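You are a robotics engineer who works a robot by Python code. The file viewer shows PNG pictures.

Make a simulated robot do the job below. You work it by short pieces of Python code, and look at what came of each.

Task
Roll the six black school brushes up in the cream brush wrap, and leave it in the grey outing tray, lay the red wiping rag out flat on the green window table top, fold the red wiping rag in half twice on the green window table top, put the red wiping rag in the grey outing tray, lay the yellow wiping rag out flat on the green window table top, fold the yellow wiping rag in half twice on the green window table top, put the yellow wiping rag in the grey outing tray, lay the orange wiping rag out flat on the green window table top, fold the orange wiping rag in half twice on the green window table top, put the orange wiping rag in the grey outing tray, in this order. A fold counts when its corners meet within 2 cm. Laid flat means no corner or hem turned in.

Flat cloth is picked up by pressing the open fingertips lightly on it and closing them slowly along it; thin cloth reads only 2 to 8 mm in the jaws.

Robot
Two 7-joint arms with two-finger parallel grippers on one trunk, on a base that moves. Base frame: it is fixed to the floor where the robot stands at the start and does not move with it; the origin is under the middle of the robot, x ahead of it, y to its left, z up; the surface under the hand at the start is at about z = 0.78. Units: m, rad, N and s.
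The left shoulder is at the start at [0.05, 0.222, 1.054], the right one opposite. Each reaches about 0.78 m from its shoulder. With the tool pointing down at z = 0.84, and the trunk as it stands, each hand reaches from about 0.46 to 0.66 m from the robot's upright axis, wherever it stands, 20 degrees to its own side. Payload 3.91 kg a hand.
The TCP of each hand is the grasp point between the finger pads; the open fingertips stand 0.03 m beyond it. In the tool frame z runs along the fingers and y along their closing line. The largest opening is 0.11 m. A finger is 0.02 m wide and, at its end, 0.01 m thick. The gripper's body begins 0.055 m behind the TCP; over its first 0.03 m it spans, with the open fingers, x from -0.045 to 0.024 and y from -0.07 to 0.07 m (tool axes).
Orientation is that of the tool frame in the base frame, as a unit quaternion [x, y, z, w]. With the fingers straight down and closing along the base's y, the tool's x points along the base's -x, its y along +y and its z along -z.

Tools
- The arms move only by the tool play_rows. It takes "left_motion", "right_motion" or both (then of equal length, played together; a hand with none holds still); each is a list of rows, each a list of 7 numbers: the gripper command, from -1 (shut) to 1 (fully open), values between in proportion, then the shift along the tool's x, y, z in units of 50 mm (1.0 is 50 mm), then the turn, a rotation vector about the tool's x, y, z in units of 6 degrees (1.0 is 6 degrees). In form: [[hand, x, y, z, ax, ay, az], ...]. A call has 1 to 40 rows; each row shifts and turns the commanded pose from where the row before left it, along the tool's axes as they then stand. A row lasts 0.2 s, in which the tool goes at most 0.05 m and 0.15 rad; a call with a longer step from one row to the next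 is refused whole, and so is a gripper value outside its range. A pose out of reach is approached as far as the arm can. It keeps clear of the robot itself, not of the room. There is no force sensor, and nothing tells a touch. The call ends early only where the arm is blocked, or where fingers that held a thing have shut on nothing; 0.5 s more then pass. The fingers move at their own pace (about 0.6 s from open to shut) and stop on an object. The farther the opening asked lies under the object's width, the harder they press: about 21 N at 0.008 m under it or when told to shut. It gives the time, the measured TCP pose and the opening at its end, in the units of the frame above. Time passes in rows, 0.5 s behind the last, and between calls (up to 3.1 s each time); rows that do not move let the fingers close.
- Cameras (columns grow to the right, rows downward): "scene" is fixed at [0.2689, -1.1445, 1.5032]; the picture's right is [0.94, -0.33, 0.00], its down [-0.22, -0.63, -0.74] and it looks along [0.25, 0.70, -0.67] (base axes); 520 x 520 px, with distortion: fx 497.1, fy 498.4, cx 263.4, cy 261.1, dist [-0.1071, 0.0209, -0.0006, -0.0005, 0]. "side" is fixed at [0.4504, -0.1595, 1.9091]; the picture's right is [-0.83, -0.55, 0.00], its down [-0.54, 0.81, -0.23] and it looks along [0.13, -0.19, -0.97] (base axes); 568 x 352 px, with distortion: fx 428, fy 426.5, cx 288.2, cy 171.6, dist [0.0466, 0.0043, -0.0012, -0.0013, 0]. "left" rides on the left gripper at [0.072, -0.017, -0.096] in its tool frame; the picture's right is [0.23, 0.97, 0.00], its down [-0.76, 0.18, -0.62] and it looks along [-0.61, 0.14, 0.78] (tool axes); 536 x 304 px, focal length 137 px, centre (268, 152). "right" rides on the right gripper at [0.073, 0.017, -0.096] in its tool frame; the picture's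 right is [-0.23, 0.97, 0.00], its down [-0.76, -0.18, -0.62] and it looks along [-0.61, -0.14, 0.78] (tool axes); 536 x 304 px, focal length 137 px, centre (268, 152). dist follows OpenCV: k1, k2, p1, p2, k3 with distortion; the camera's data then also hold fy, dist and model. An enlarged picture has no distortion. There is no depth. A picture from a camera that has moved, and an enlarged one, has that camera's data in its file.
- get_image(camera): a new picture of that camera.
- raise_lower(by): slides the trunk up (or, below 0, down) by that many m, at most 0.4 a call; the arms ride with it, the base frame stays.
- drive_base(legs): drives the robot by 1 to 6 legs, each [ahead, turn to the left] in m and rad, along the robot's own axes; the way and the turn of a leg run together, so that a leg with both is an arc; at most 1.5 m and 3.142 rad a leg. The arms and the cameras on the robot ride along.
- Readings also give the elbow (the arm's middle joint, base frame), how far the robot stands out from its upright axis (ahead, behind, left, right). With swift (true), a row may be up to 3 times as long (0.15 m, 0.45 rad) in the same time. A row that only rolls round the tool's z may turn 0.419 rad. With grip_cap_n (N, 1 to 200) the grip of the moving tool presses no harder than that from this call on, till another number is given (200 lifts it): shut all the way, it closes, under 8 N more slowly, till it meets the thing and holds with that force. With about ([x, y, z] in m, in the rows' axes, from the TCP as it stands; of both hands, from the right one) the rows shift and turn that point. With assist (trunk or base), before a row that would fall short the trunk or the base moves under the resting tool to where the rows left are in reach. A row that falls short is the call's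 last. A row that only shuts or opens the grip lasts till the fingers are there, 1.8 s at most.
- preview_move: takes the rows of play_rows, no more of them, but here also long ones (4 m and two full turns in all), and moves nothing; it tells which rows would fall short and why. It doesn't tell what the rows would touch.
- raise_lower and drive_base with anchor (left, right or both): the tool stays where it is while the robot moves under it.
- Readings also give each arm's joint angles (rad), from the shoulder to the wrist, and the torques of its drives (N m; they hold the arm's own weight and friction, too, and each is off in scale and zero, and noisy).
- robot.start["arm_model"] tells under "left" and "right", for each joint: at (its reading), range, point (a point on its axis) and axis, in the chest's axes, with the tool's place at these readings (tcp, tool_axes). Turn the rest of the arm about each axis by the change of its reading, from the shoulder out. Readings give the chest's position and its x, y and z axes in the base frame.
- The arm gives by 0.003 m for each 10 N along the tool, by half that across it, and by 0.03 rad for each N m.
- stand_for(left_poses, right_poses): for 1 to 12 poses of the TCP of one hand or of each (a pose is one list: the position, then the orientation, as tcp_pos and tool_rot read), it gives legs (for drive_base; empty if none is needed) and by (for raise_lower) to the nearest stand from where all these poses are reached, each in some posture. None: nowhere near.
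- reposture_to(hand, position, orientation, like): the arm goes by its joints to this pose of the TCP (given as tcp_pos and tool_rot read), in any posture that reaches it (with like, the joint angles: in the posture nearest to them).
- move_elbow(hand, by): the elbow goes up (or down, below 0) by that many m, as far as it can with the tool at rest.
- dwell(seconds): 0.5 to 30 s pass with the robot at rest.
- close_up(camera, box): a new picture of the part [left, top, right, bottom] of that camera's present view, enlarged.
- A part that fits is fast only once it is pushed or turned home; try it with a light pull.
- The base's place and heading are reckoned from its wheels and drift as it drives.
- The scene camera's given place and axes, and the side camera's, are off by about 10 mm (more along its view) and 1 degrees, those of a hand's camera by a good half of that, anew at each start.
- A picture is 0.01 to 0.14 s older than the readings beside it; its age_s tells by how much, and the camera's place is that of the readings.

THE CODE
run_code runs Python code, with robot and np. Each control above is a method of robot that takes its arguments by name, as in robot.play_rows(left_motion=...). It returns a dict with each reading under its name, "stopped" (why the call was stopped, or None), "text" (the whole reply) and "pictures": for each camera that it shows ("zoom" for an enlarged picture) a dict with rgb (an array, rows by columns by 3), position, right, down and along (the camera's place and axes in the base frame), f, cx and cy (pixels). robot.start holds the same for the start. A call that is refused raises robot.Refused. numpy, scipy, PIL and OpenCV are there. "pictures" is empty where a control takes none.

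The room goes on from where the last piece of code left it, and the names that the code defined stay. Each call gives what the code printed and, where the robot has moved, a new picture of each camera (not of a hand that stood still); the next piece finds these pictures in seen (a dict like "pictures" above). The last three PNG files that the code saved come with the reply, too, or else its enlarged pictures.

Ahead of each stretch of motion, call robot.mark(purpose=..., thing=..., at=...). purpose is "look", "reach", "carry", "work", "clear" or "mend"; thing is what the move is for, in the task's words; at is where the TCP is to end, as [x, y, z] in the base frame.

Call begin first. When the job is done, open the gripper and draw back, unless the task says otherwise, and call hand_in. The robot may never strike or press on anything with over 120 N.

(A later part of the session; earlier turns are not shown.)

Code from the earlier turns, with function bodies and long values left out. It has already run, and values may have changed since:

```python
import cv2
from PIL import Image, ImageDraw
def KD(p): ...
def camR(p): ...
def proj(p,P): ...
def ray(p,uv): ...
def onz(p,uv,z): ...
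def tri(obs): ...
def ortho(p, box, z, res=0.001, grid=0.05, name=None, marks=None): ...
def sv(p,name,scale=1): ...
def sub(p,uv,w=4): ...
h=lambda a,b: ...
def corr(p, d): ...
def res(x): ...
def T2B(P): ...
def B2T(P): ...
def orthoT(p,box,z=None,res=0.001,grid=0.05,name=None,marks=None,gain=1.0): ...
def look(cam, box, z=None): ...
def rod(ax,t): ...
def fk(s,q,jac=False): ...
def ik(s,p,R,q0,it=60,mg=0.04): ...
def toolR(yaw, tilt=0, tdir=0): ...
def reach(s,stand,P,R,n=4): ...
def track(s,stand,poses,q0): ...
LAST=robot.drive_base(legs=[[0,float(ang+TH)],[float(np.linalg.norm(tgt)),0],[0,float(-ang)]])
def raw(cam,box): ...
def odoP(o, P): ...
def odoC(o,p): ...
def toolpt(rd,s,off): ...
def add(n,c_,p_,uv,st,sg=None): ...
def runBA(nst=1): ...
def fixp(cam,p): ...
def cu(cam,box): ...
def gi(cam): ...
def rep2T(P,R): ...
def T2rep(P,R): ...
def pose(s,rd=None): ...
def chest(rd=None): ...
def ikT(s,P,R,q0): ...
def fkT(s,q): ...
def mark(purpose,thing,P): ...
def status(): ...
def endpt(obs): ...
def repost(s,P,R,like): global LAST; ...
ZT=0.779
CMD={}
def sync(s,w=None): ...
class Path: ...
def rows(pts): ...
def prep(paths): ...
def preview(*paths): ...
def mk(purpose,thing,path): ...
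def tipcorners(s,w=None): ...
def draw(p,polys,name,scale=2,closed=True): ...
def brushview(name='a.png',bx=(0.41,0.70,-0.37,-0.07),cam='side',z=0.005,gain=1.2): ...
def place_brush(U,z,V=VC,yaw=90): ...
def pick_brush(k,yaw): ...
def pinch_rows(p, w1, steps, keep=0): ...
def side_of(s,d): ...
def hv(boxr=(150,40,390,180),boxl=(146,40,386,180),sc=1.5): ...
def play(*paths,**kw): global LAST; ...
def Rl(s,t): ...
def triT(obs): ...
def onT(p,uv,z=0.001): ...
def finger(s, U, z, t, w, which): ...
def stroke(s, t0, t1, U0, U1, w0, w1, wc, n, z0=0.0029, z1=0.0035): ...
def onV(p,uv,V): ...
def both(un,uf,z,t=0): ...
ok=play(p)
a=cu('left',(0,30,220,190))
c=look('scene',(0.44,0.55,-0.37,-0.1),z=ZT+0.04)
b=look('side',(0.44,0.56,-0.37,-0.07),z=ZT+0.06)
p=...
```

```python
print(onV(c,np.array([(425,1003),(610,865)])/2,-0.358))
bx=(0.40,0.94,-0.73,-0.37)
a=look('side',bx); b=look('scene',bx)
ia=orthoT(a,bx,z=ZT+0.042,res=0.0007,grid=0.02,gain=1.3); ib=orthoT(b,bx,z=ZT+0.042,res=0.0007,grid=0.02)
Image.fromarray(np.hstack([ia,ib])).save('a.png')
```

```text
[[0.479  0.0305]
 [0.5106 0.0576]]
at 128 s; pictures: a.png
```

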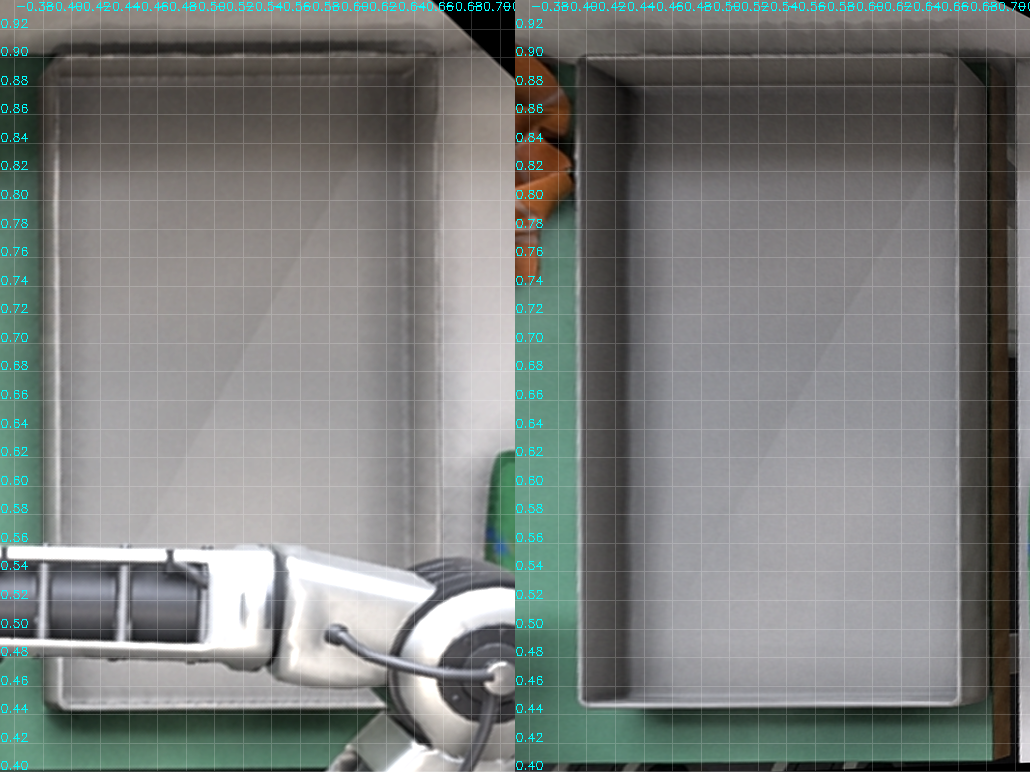

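```python
p=Path('right').to([0.59,-0.375,0.082],toolR(0),via=[[0.54,-0.26,0.09]],n=13,ease=False)
for V_,z in((-0.40,0.08),(-0.425,0.077),(-0.45,0.072),(-0.47,0.062),(-0.488,0.052),(-0.505,0.045),(-0.522,0.040),(-0.54,0.035),(-0.558,0.031),(-0.575,0.028)):
    p.add([0.595,V_,z],toolR(0),0)
r=preview(p)
if 'every row' in r['text']:
    mk('carry','cream brush wrap',p); play(p)
b=cu('right',(150,0,420,180)); sv(b,'b.png',1.5)
c=look('scene',(0.45,0.75,-0.64,-0.50),z=ZT+0.02); sv(c,'c.png',2)
a=look('side',(0.45,0.75,-0.66,-0.48),z=ZT+0.02); sv(a,'a.png',1.5)
```

```text
23 rows: every row is in reach
right tip [ 0.5946 -0.5218  0.0399] err mm [-0.4 53.2 11.9] rot err [ 0.2  0.  -0.1] w 0.0 q [ 1.78  1.1  -1.88  1.78  1.64 -1.43 -2.47] tq [10.39, -1.5, 6.41, -0.18]
STOPPED stopped in row 21 (right hand): the held thing left the tool; the commanded pose is now the measured one time_s: 131.9
left_tcp_pos: [0.5503, -0.0816, 0.9092]
left_tool_rot: [0.357, 0.934, 0.0, 0.001]
left_grip_width: 0.0409
left_joint angles: [2.169, 0.929, -2.159, 1.948, 1.864, -1.367, 0.354]
left_joint torques: [8.99, -3.13, 5.08, -1.31, -0.16, -0.03, -0.16]
left_elbow: [0.401, 0.16, 1.152]
right_tcp_pos: [0.467, -0.6384, 0.8489]
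right_tool_rot: [0.994, -0.106, 0.0, -0.002]
right_grip_width: 0.0
right_joint angles: [1.777, 1.101, -1.88, 1.78, 1.641, -1.429, -2.468]
right_joint torques: [10.39, -1.5, 6.41, -0.18, -0.11, 0.07, 0.01]
right_elbow: [0.203, -0.748, 1.078]
right joints allow a turn about the tool's z of: [5.411, -0.524]
trunk travel left (down, up): [-0.295, 0.188]
robot x, y, heading: [0.1016, -0.234, -0.195]
stands out: [0.54, 0.29, 0.52, 0.55]
chest position: [0.1012, -0.2392, 1.0527]
chest axes: [[0.9802, -0.1978, 0.0002], [0.1978, 0.9802, 0.0004], [-0.0002, -0.0003, 1.0]]
stopped in row 21 (right hand): the held thing left the tool; the commanded pose is now the measured one
at 132 s; pictures: scene, right, side, b.png, c.png, a.png
```

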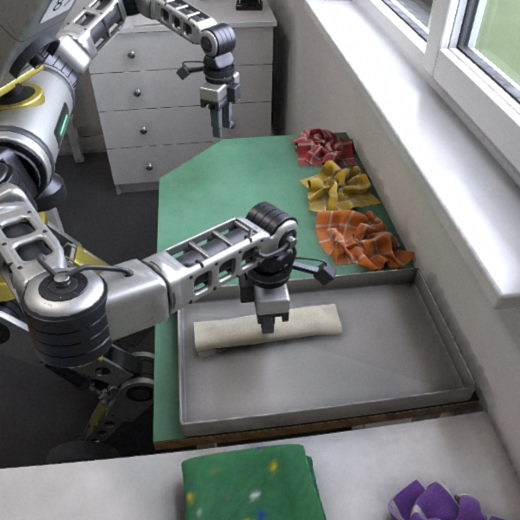

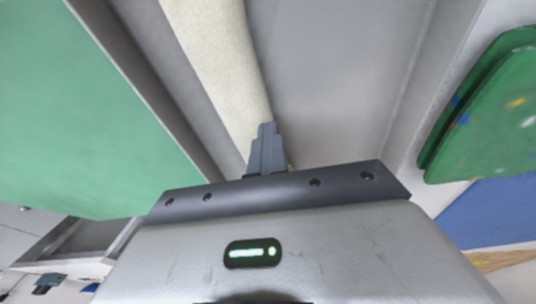

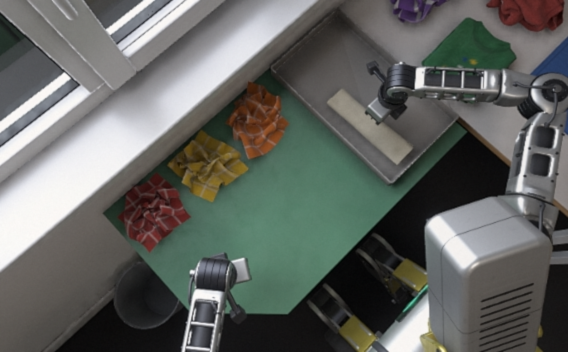

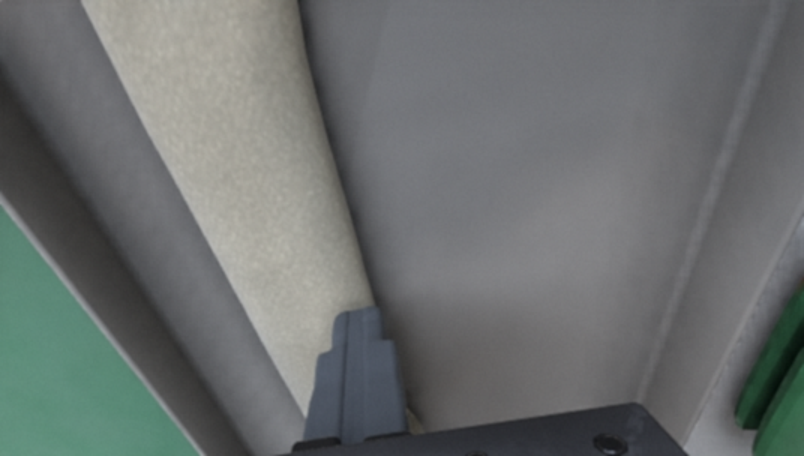

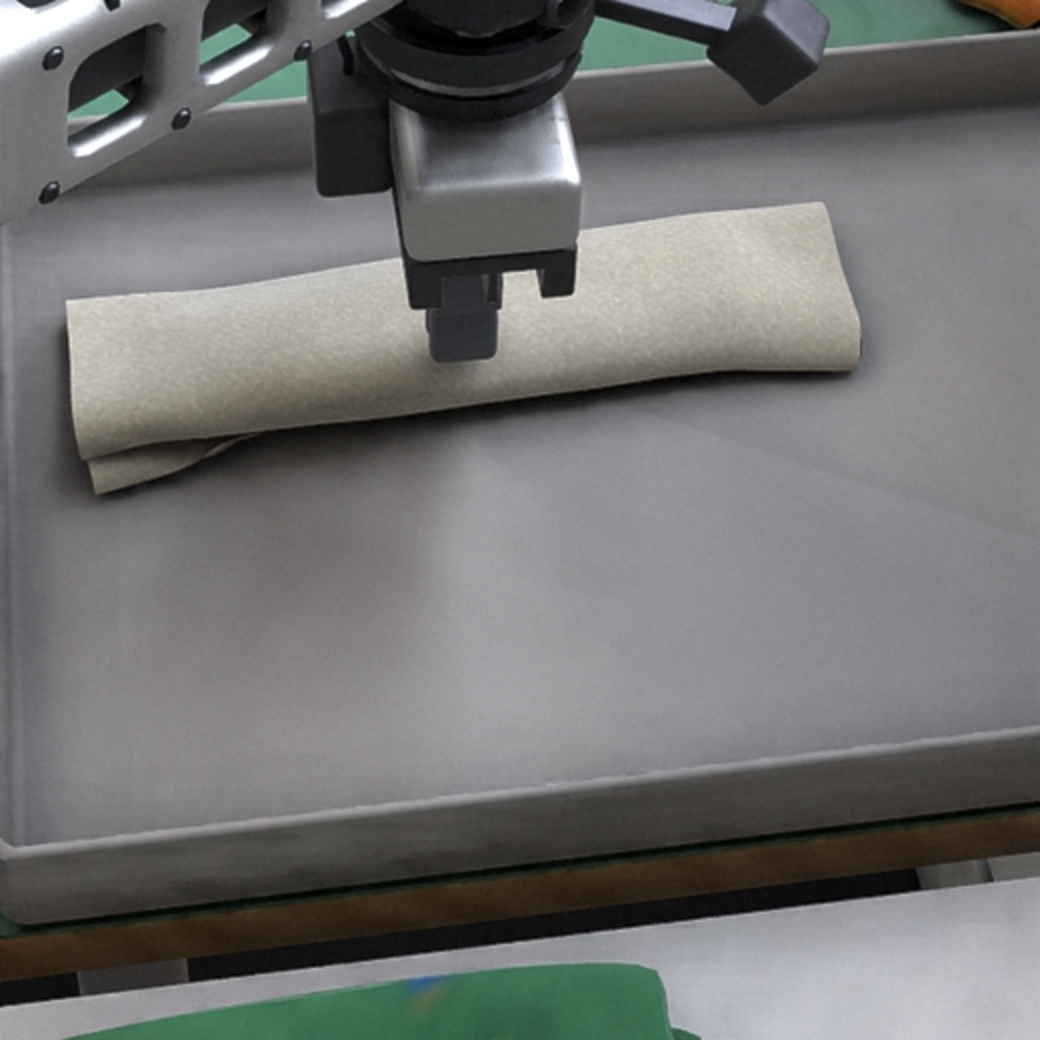

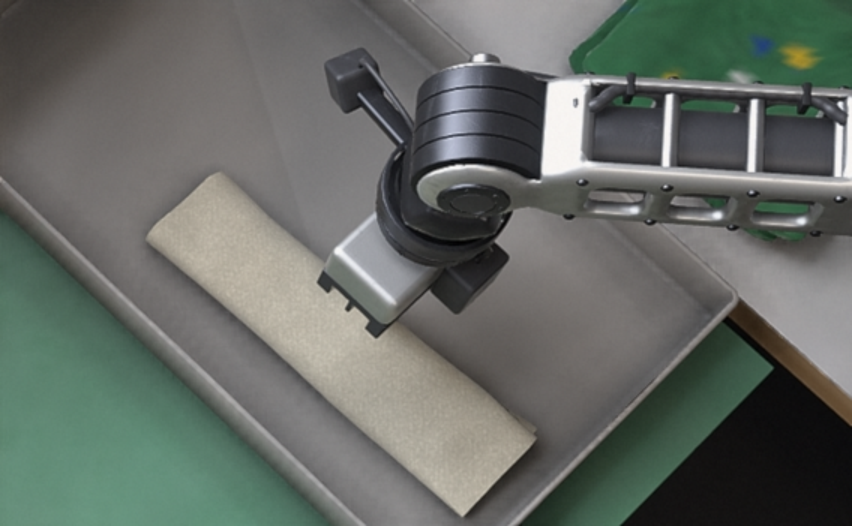

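```python
CMD['right']=(CMD['right'][0],CMD['right'][1],0.0)
import matplotlib; matplotlib.use('Agg'); import matplotlib.pyplot as plt
def cream(p,P):
    uv=proj(p,T2B(P)); im=np.asarray(p['rgb']).astype(np.float32)
    v=cv2.remap(im,(uv[...,0]-.5).astype(np.float32),(uv[...,1]-.5).astype(np.float32),cv2.INTER_LINEAR,borderValue=(-1,-1,-1))
    return v
bb=gi('right')
fig,ax=plt.subplots(2,3,figsize=(15,7))
for i,U_ in enumerate((0.53,0.665)):
    Vs,Zs=np.meshgrid(np.arange(-0.43,-0.56,-0.0005),np.arange(0.06,-0.005,-0.0005))
    P=np.stack([np.full_like(Vs,U_),Vs,Zs+ZT],-1)
    for j,p_ in enumerate((a,c,b)):
        ax[i,j].imshow(np.clip(cream(p_,P),0,255).astype(np.uint8),extent=(-0.43,-0.56,-0.005,0.06)); ax[i,j].grid(alpha=.4)
plt.tight_layout(); plt.savefig('a.png',dpi=80); plt.close()
bx=(0.43,0.78,-0.60,-0.39); orthoT(look('side',bx),bx,z=ZT+0.015,res=0.0005,grid=0.02,name='b.png',gain=1.4);
```

```text
Traceback (most recent call last):
  File "code55", line 3, in <module>
    import matplotlib; matplotlib.use('Agg'); import matplotlib.pyplot as plt
    ^^^^^^^^^^^^^^^^^
ModuleNotFoundError: No module named 'matplotlib'
at 132 s; pictures: none, as the robot has not moved
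```

```python
def samp(p,P):
    uv=proj(p,T2B(P))
    return cv2.remap(np.asarray(p['rgb'],np.uint8),(uv[...,0]-.5).astype(np.float32),(uv[...,1]-.5).astype(np.float32),cv2.INTER_LINEAR)
rowsI=[]
for U_ in (0.53,0.665):
    Vs,Zs=np.meshgrid(np.arange(-0.44,-0.55,-0.0003),np.arange(0.06,-0.005,-0.0003))
    P=np.stack([np.full_like(Vs,U_),Vs,Zs+ZT],-1)
    ims=[samp(p_,P) for p_ in (a,c,b)]
    m=np.stack([np.clip((im[...,0].astype(int)-im[...,2]-4)*14,0,255) for im in ims],-1).astype(np.uint8)
    m=np.ascontiguousarray(m)
    for z in np.arange(0,0.06,0.01): cv2.line(m,(0,int((0.06-z)/0.0003)),(m.shape[1],int((0.06-z)/0.0003)),(90,90,90),1); cv2.putText(m,'%.2f'%z,(0,int((0.06-z)/0.0003)),0,0.4,(0,255,255))
    for v in np.arange(-0.44,-0.55,-0.02): cv2.line(m,(int((-0.44-v)/0.0003),0),(int((-0.44-v)/0.0003),m.shape[0]),(90,90,90),1); cv2.putText(m,'%.2f'%v,(int((-0.44-v)/0.0003),10),0,0.4,(0,255,255))
    rowsI.append(m)
Image.fromarray(np.hstack(rowsI)).resize((1468,434)).save('a.png')
bx=(0.43,0.78,-0.60,-0.39); orthoT(look('side',bx),bx,z=ZT+0.015,res=0.0005,grid=0.02,name='b.png',gain=1.4);
```

```text
at 132 s; pictures: a.png, b.png
```

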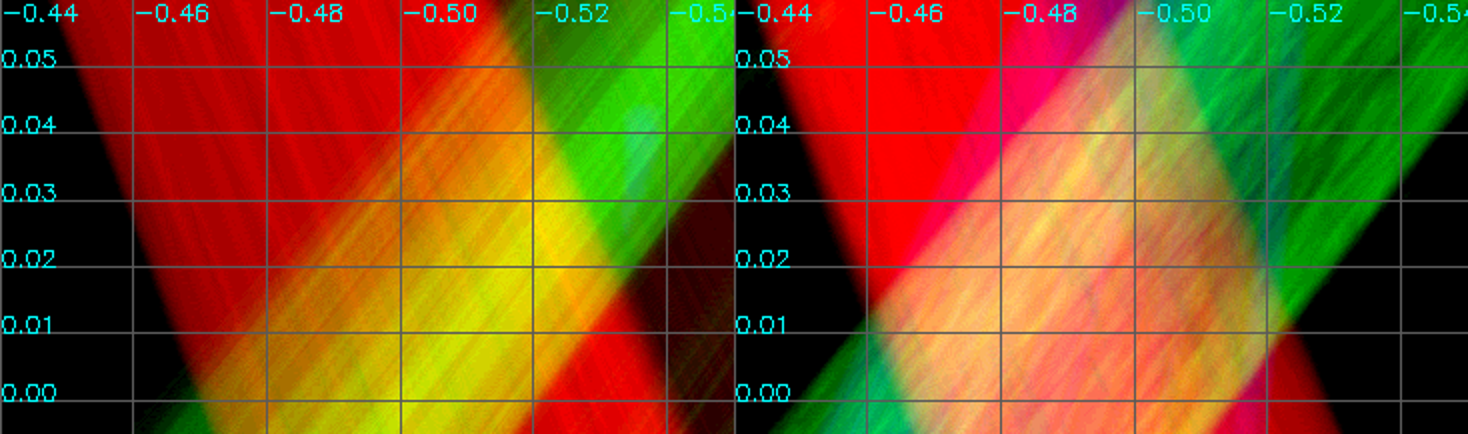

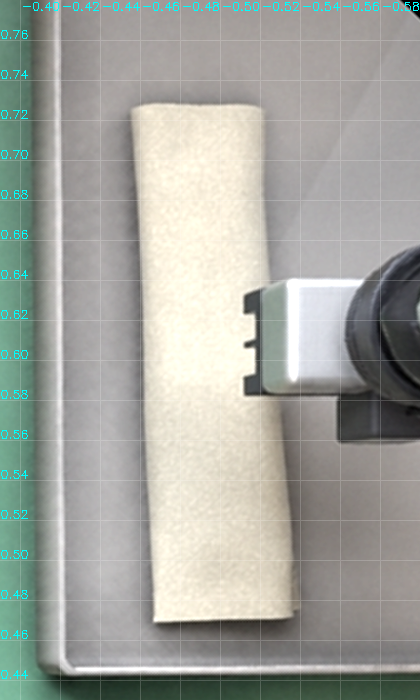

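```python
p=Path('right').to([0.60,-0.511,0.034],toolR(-90),0.09,via=[[0.597,-0.517,0.065]],n=11,wt=(0.1,0.8)).to([0.60,-0.511,0.022],n=3).wait(1)
mk('mend','cream brush wrap',p); play(p)
b=cu('right',(100,0,440,190)); sv(b,'b.png',1.5)
c=look('scene',(0.45,0.75,-0.56,-0.44),z=ZT+0.02); sv(c,'c.png',1.5)
```

```text
right tip [ 0.6003 -0.5099  0.0235] err mm [0.3 1.1 1.5] rot err [ 0.  -0.3 -0.1] w 0.0902 q [ 1.74  1.06 -1.9   1.77  1.62 -1.38 -0.87] tq [8.94, -1.39, 5.03, 0.03]
at 135 s; pictures: scene, right, side, b.png, c.png
```

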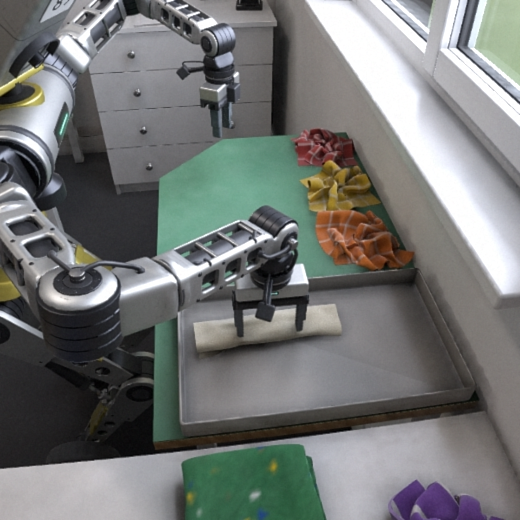

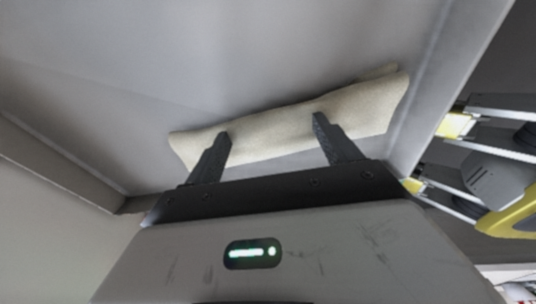

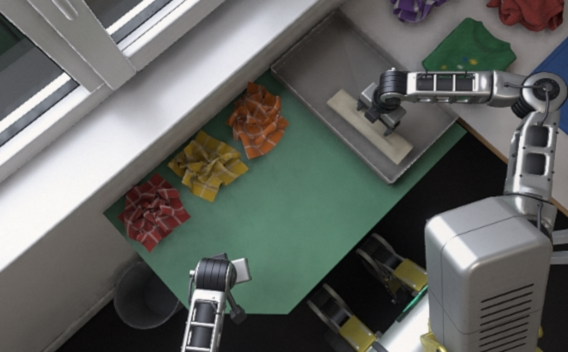

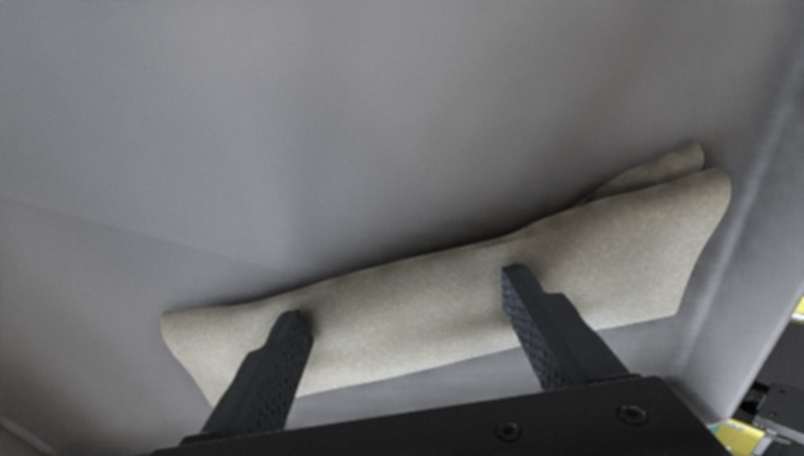

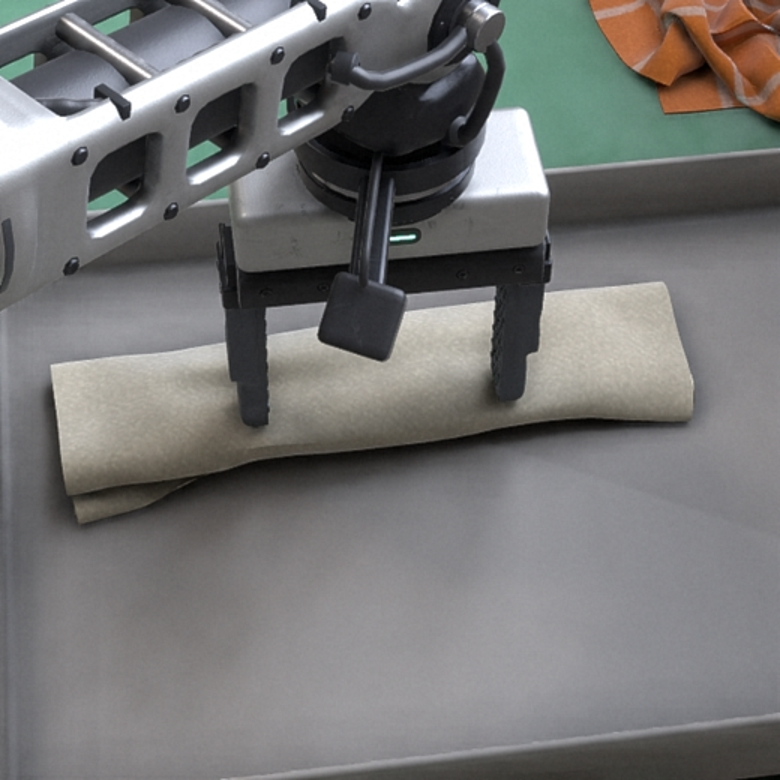

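```python
p=Path('right').to([0.60,-0.472,0.0195],n=6,ease=False)
mk('work','cream brush wrap',p); play(p)
b=cu('right',(100,0,440,190)); sv(b,'b.png',1.5)
c=look('scene',(0.45,0.75,-0.56,-0.42),z=ZT+0.02); sv(c,'c.png',1.5)
```

```text
right tip [ 0.5995 -0.4718  0.0192] err mm [-0.5  0.2 -0.3] rot err [-0.1 -0.2  0. ] w 0.0902 q [ 1.72  0.98 -1.88  1.79  1.61 -1.37 -0.76] tq [11.27, -0.64, 6.39, 0.37]
at 137 s; pictures: scene, right, side, b.png, c.png
```

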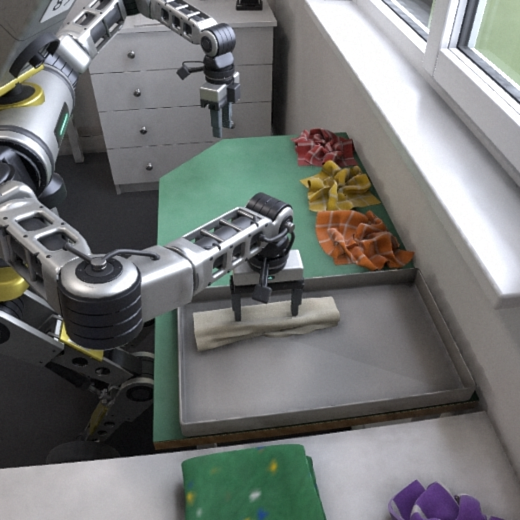

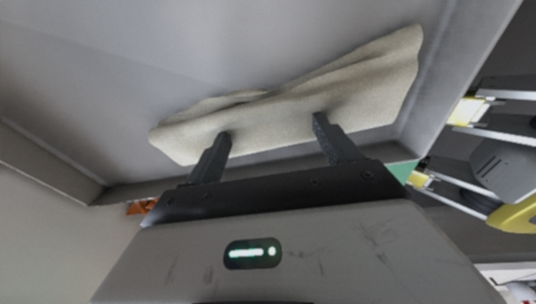

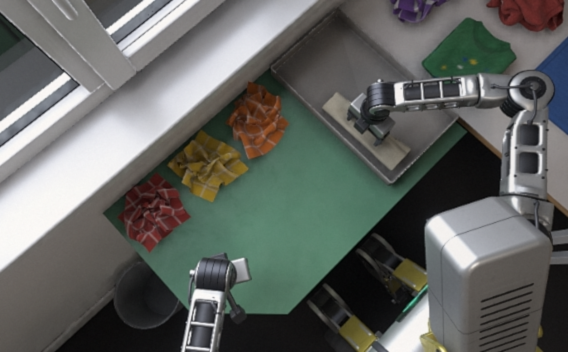

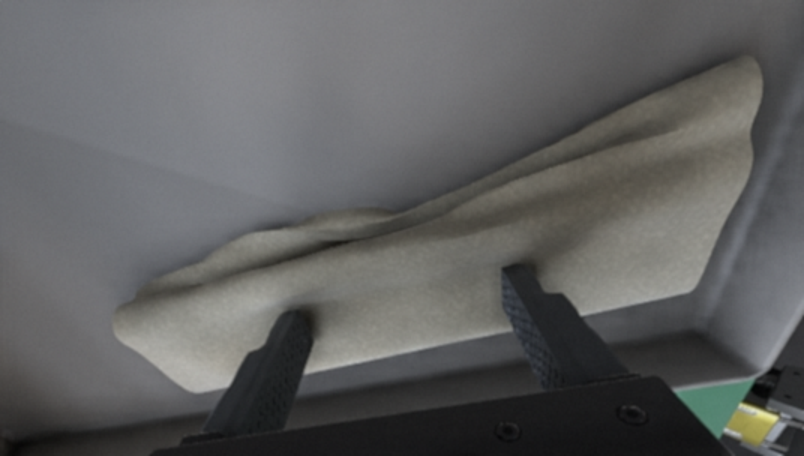

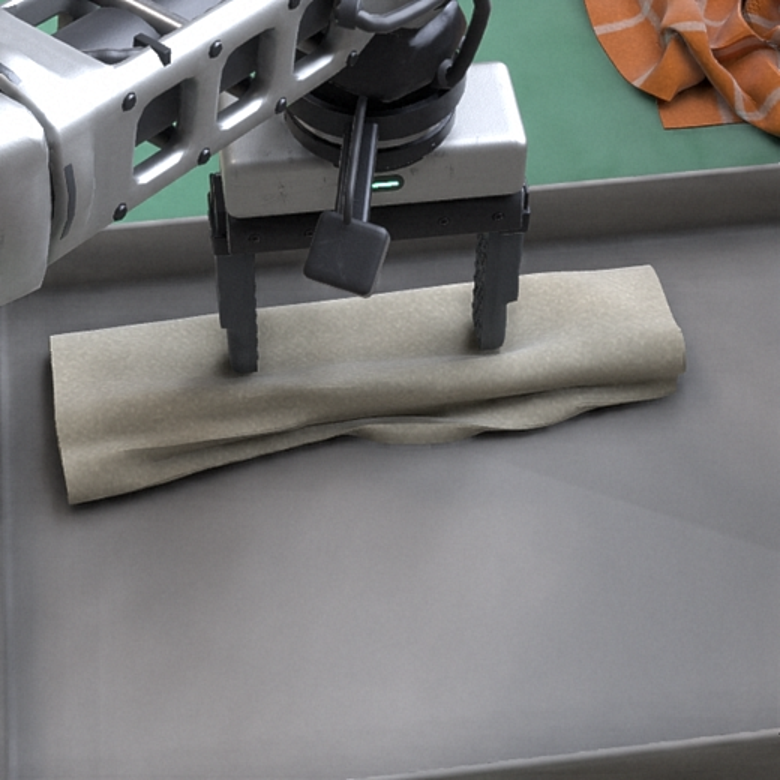

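```python
p=Path('right').to([0.60,-0.468,0.0175],n=1).to([0.60,-0.436,0.0172],n=5,ease=False)
mk('work','cream brush wrap',p); play(p)
b=cu('right',(100,0,440,190)); sv(b,'b.png',1.5)
c=look('scene',(0.45,0.75,-0.56,-0.42),z=ZT+0.02); sv(c,'c.png',1.5)
bx=(0.43,0.78,-0.60,-0.39); orthoT(look('side',bx),bx,z=ZT+0.012,res=0.0005,grid=0.02,name='a.png',gain=1.4);
```

```text
right tip [ 0.6003 -0.4358  0.018 ] err mm [0.3 0.2 0.8] rot err [-0.1 -0.1  0. ] w 0.0902 q [ 1.74  0.88 -1.9   1.8   1.62 -1.35 -0.66] tq [10.68, -0.96, 6.18, -0.08]
at 139 s; pictures: scene, right, side, b.png, c.png, a.png
```

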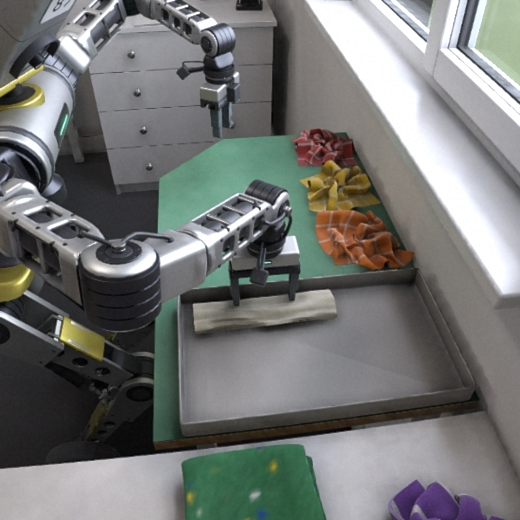

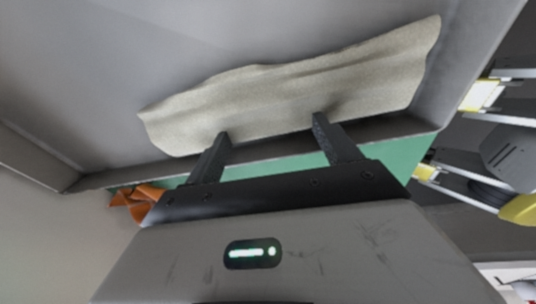

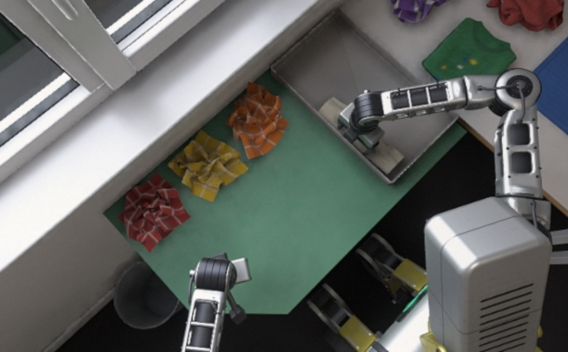

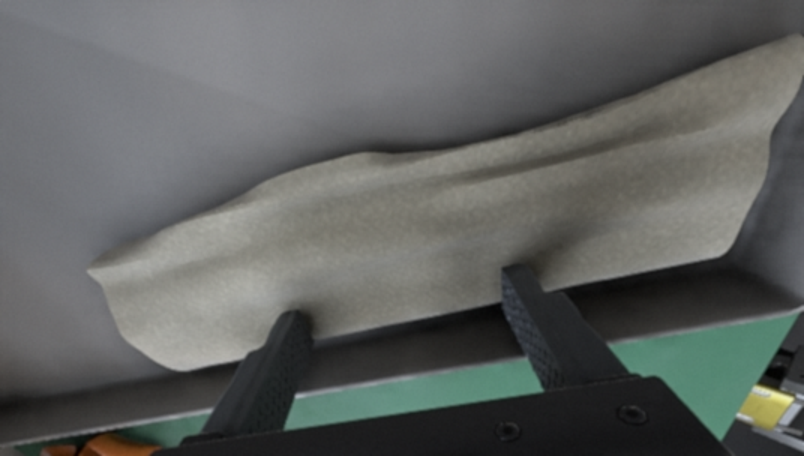

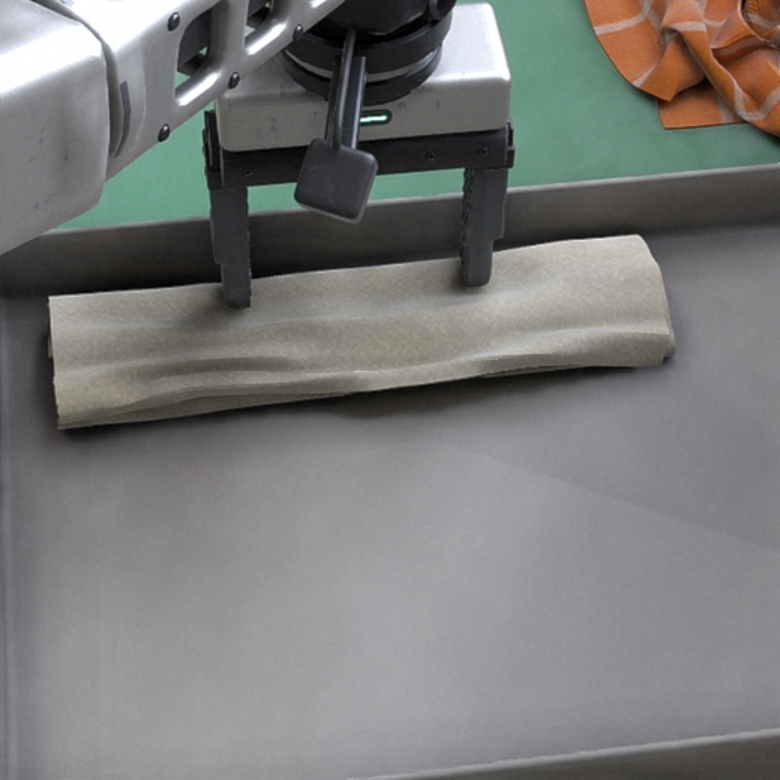

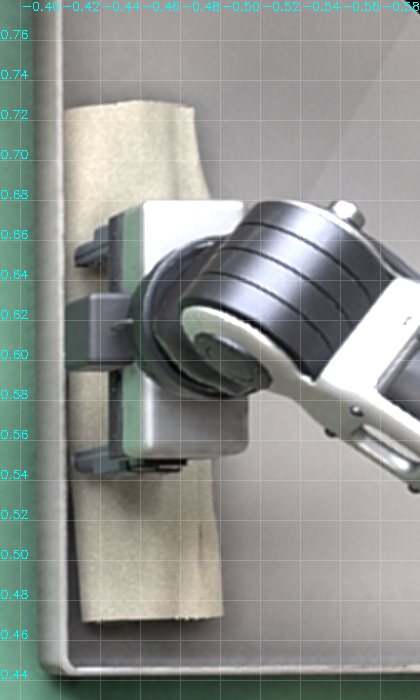

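```python
P0=CMD['right'][0]
p=Path('right').to([0.44,-0.40,0.058],toolR(-175),0.04,via=[P0+[0,0,0.07],[0.52,-0.42,0.075]],n=12,rt=(0.15,1),wt=(0.3,0.8))
r=preview(p)
if 'every row' in r['text']:
    mk('clear','cream brush wrap',p); play(p)
    b=look('right',(0.455,0.50,-0.51,-0.405),z=ZT+0.012); sv(b,'b.png',2)
    bx=(0.43,0.78,-0.60,-0.39); orthoT(look('side',bx),bx,z=ZT+0.012,res=0.0005,grid=0.02,name='a.png',gain=1.4);
    c=look('scene',(0.45,0.75,-0.56,-0.42),z=ZT+0.02); sv(c,'c.png',1.5)
```

```text
12 rows: every row is in reach
right tip [ 0.4402 -0.3989  0.0578] err mm [ 0.2  1.1 -0.2] rot err [-0.1 -0.4 -0.1] w 0.04 q [ 1.9   1.04 -1.9   2.46  1.63 -1.42  1.31] tq [7.68, -1.36, 4.79, 0.03]
at 142 s; pictures: scene, right, side, b.png, a.png, c.png
```

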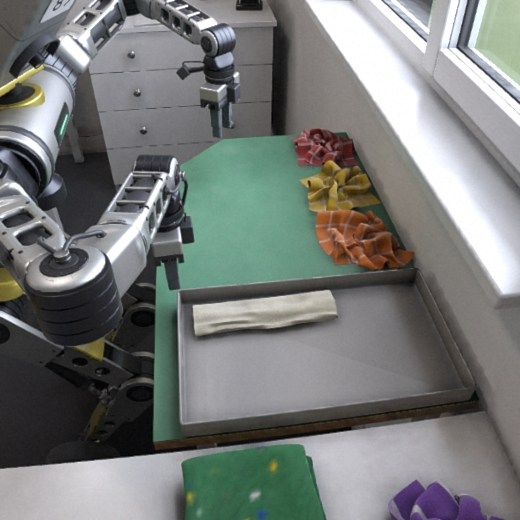

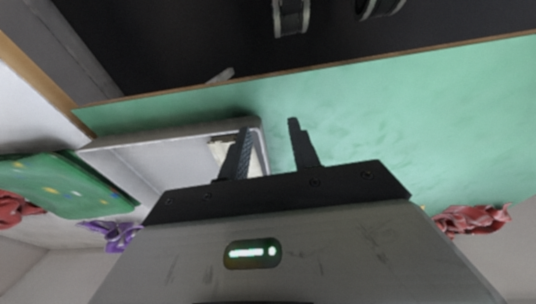

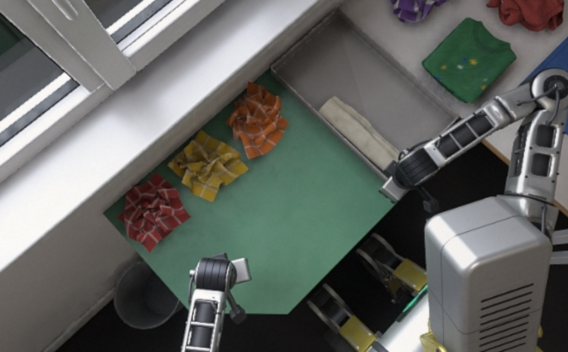

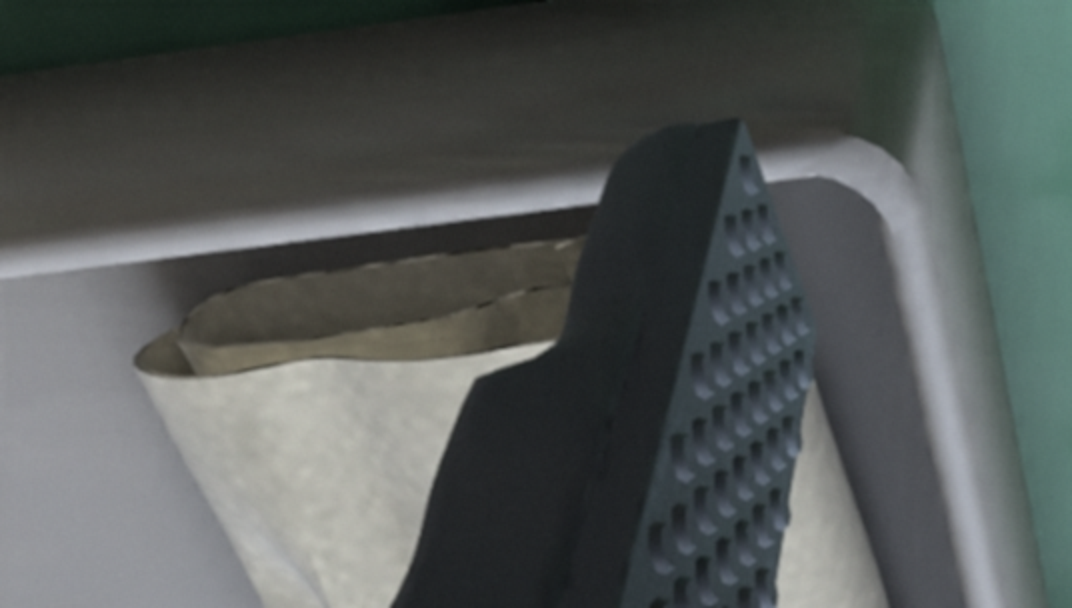

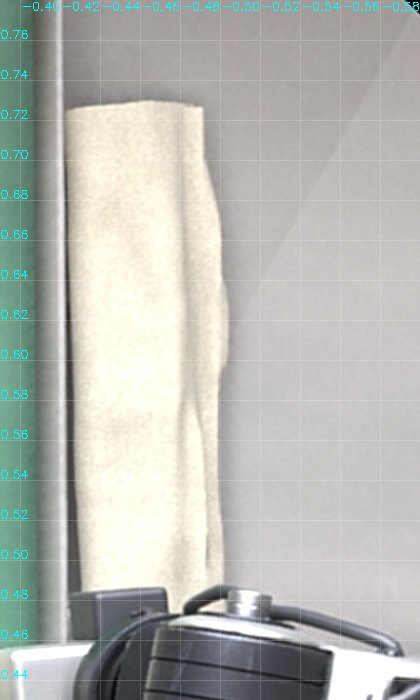

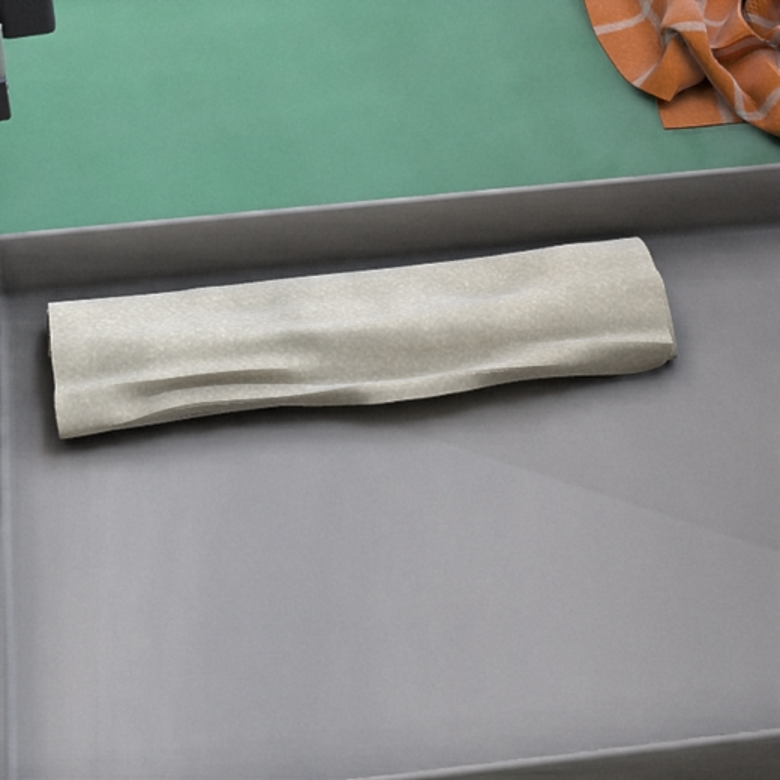

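```python
bx=(0.72,0.93,-0.02,0.20)
a=look('side',bx); orthoT(a,bx,z=ZT+0.002,res=0.00025,grid=0.02,name='a.png',gain=1.8)
b=look('scene',bx,z=ZT+0.015); sv(b,'b.png',2)
c=cu('right',(400,170,536,270)); sv(c,'c.png',2)
```

```text
at 142 s; pictures: a.png, b.png, c.png
```

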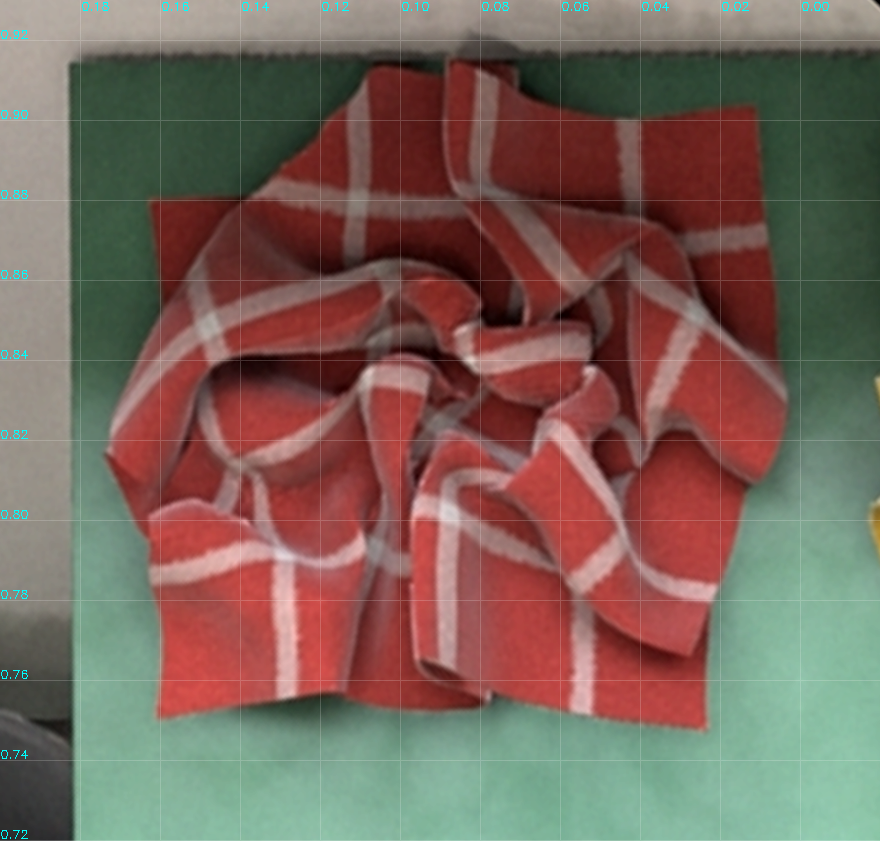

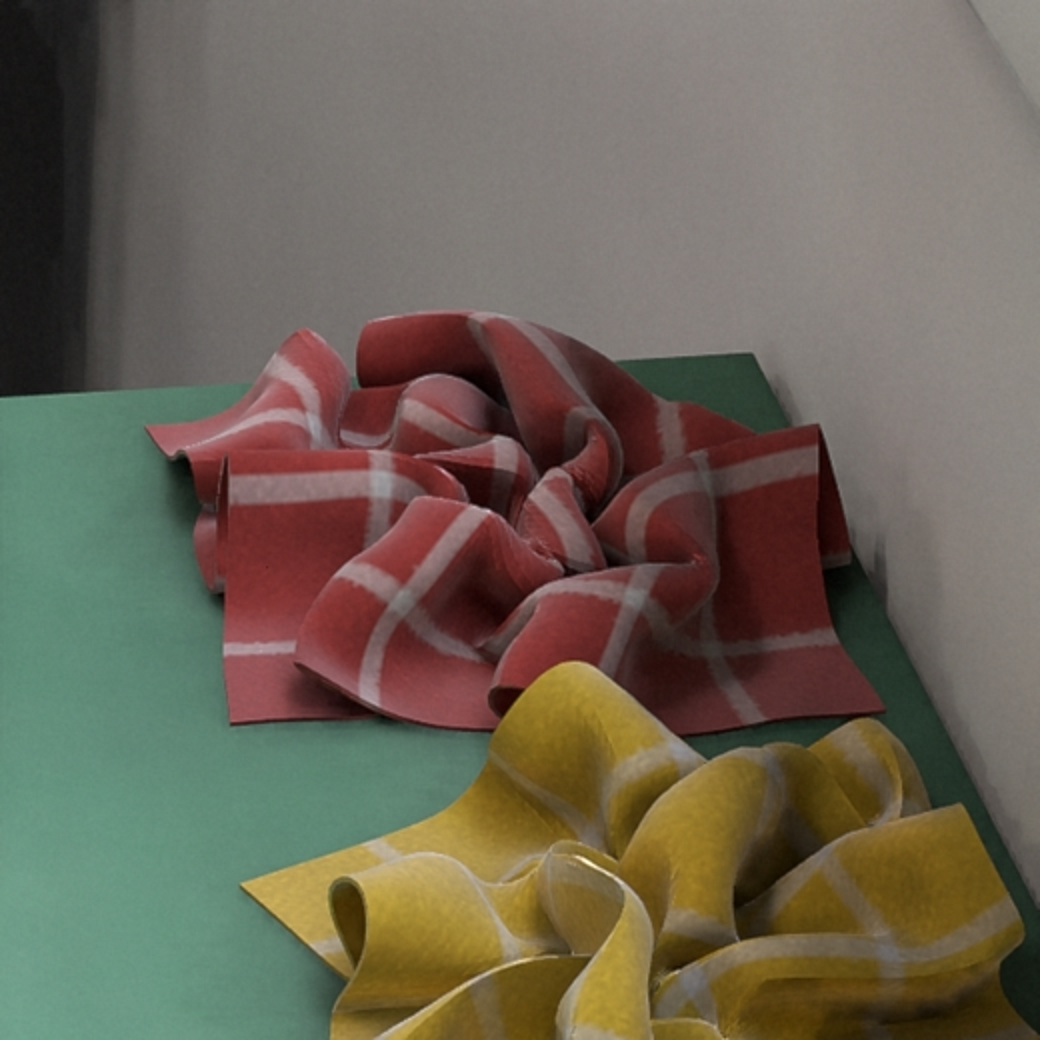

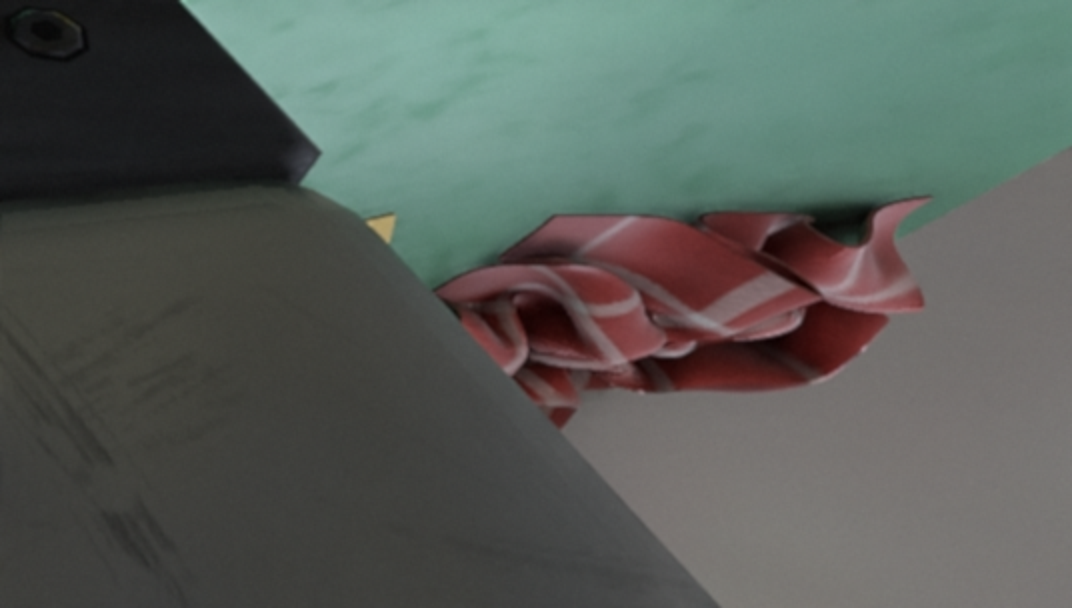

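```python
RC={'nl':np.array([0.7505,0.1607]),'nr':np.array([0.7477,0.0235])}
print(triT([(a,proj(a,T2B([*RC['nl'],ZT+0.002]))),(b,h(145,426))]),triT([(a,proj(a,T2B([*RC['nr'],ZT+0.002]))),(b,h(230,724))]))
def drive(legs,**kw):
    global LAST
    LAST=robot.drive_base(legs=legs,**kw)
    for s in('left','right'): sync(s)
    c,Rc=chest(); print('chest',c,'heading',np.degrees(np.arctan2(Rc[1,0],Rc[0,0])).round(1),LAST['stopped']); return LAST['stopped'] is None
mark('reach','red wiping rag',[0.495,-0.16,ZT+0.088])
drive([[0,float(np.radians(42))]]); status()
```

```text
(array([0.7515, 0.161 , 0.0003]), array([0.0005, 0.0005])) (array([ 0.7486,  0.0236, -0.0003]), array([0.0003, 0.0003]))
chest [ 0.1535 -0.208   1.053 ] heading 44.6 None
left tcp [0.2732 0.2525 0.9091] tip [0.2732 0.2525 0.8791] z [ 0.  0. -1.] yaw -165.8 w 0.0409 q [ 2.17  0.93 -2.16  1.95  1.86 -1.37  0.35] tq [8.93, -3.34, 5.39, -1.75, -0.16, -0.07, -0.1] elb z 1.152
right tcp [ 0.4929 -0.1467  0.8666] tip [ 0.493  -0.1466  0.8366] z [ 0.  0. -1.] yaw -131.1 w 0.04 q [ 1.9   1.04 -1.9   2.45  1.63 -1.42  1.3 ] tq [8.49, -0.79, 4.7, 0.12, -0.09, 0.08, 0.05] elb z 1.1
t 144.3 stopped None chest [ 0.1535 -0.208   1.053 ]
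at 144 s; pictures: scene, right, left, side
```

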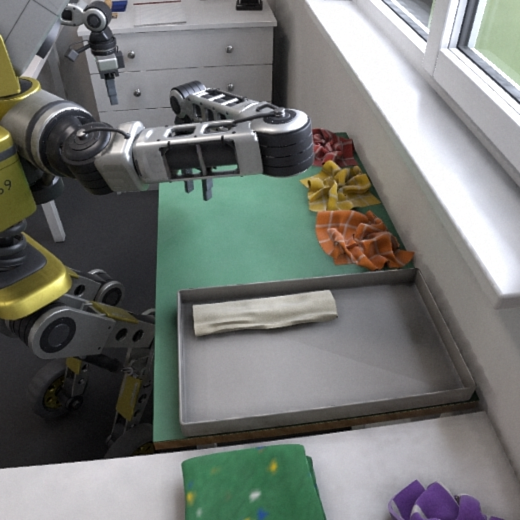

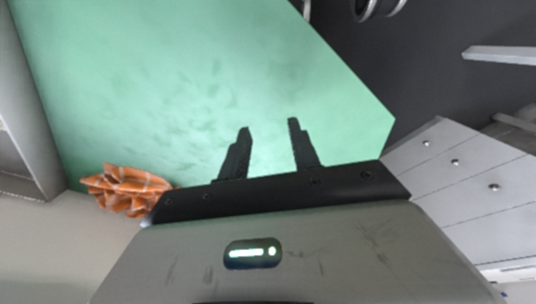

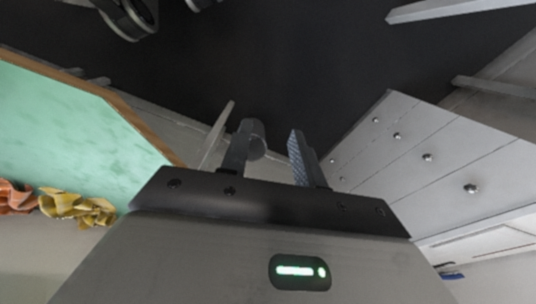

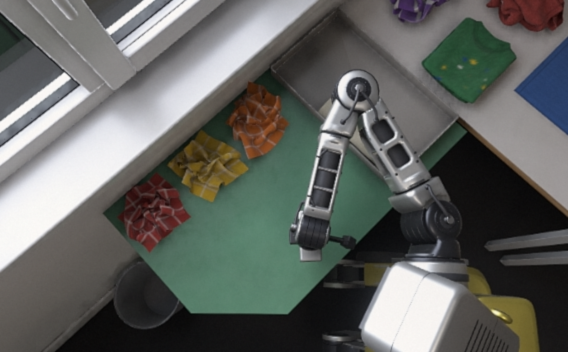

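```python
p=Path('right').to([0.748,0.047,0.035],toolR(180),0.04,via=[[0.66,0.0,0.08]],v=0.18)
q=Path('right'); q.pts=list(p.pts); q.to([0.754,0.047,0.0],n=2)
r=preview(q)
if 'every row' in r['text']:
    mk('reach','red wiping rag',p); play(p)
    b=cu('right',(140,20,420,190)); draw(b,tipcorners('right')+[[[*RC['nr'],ZT],[*RC['nl'],ZT]],[[0.5644,0.1801,ZT],[0.75,0.18,ZT]]],'b.png')
```

```text
12 rows: every row is in reach
right tip [0.7469 0.0477 0.0351] err mm [-1.1  0.7  0.1] rot err [-0.2 -0.   0.2] w 0.04 q [ 1.67  0.41 -1.9   0.82  1.83 -1.43  1.16] tq [16.71, 0.43, 4.06, -0.89]
at 147 s; pictures: scene, right, side, b.png
```

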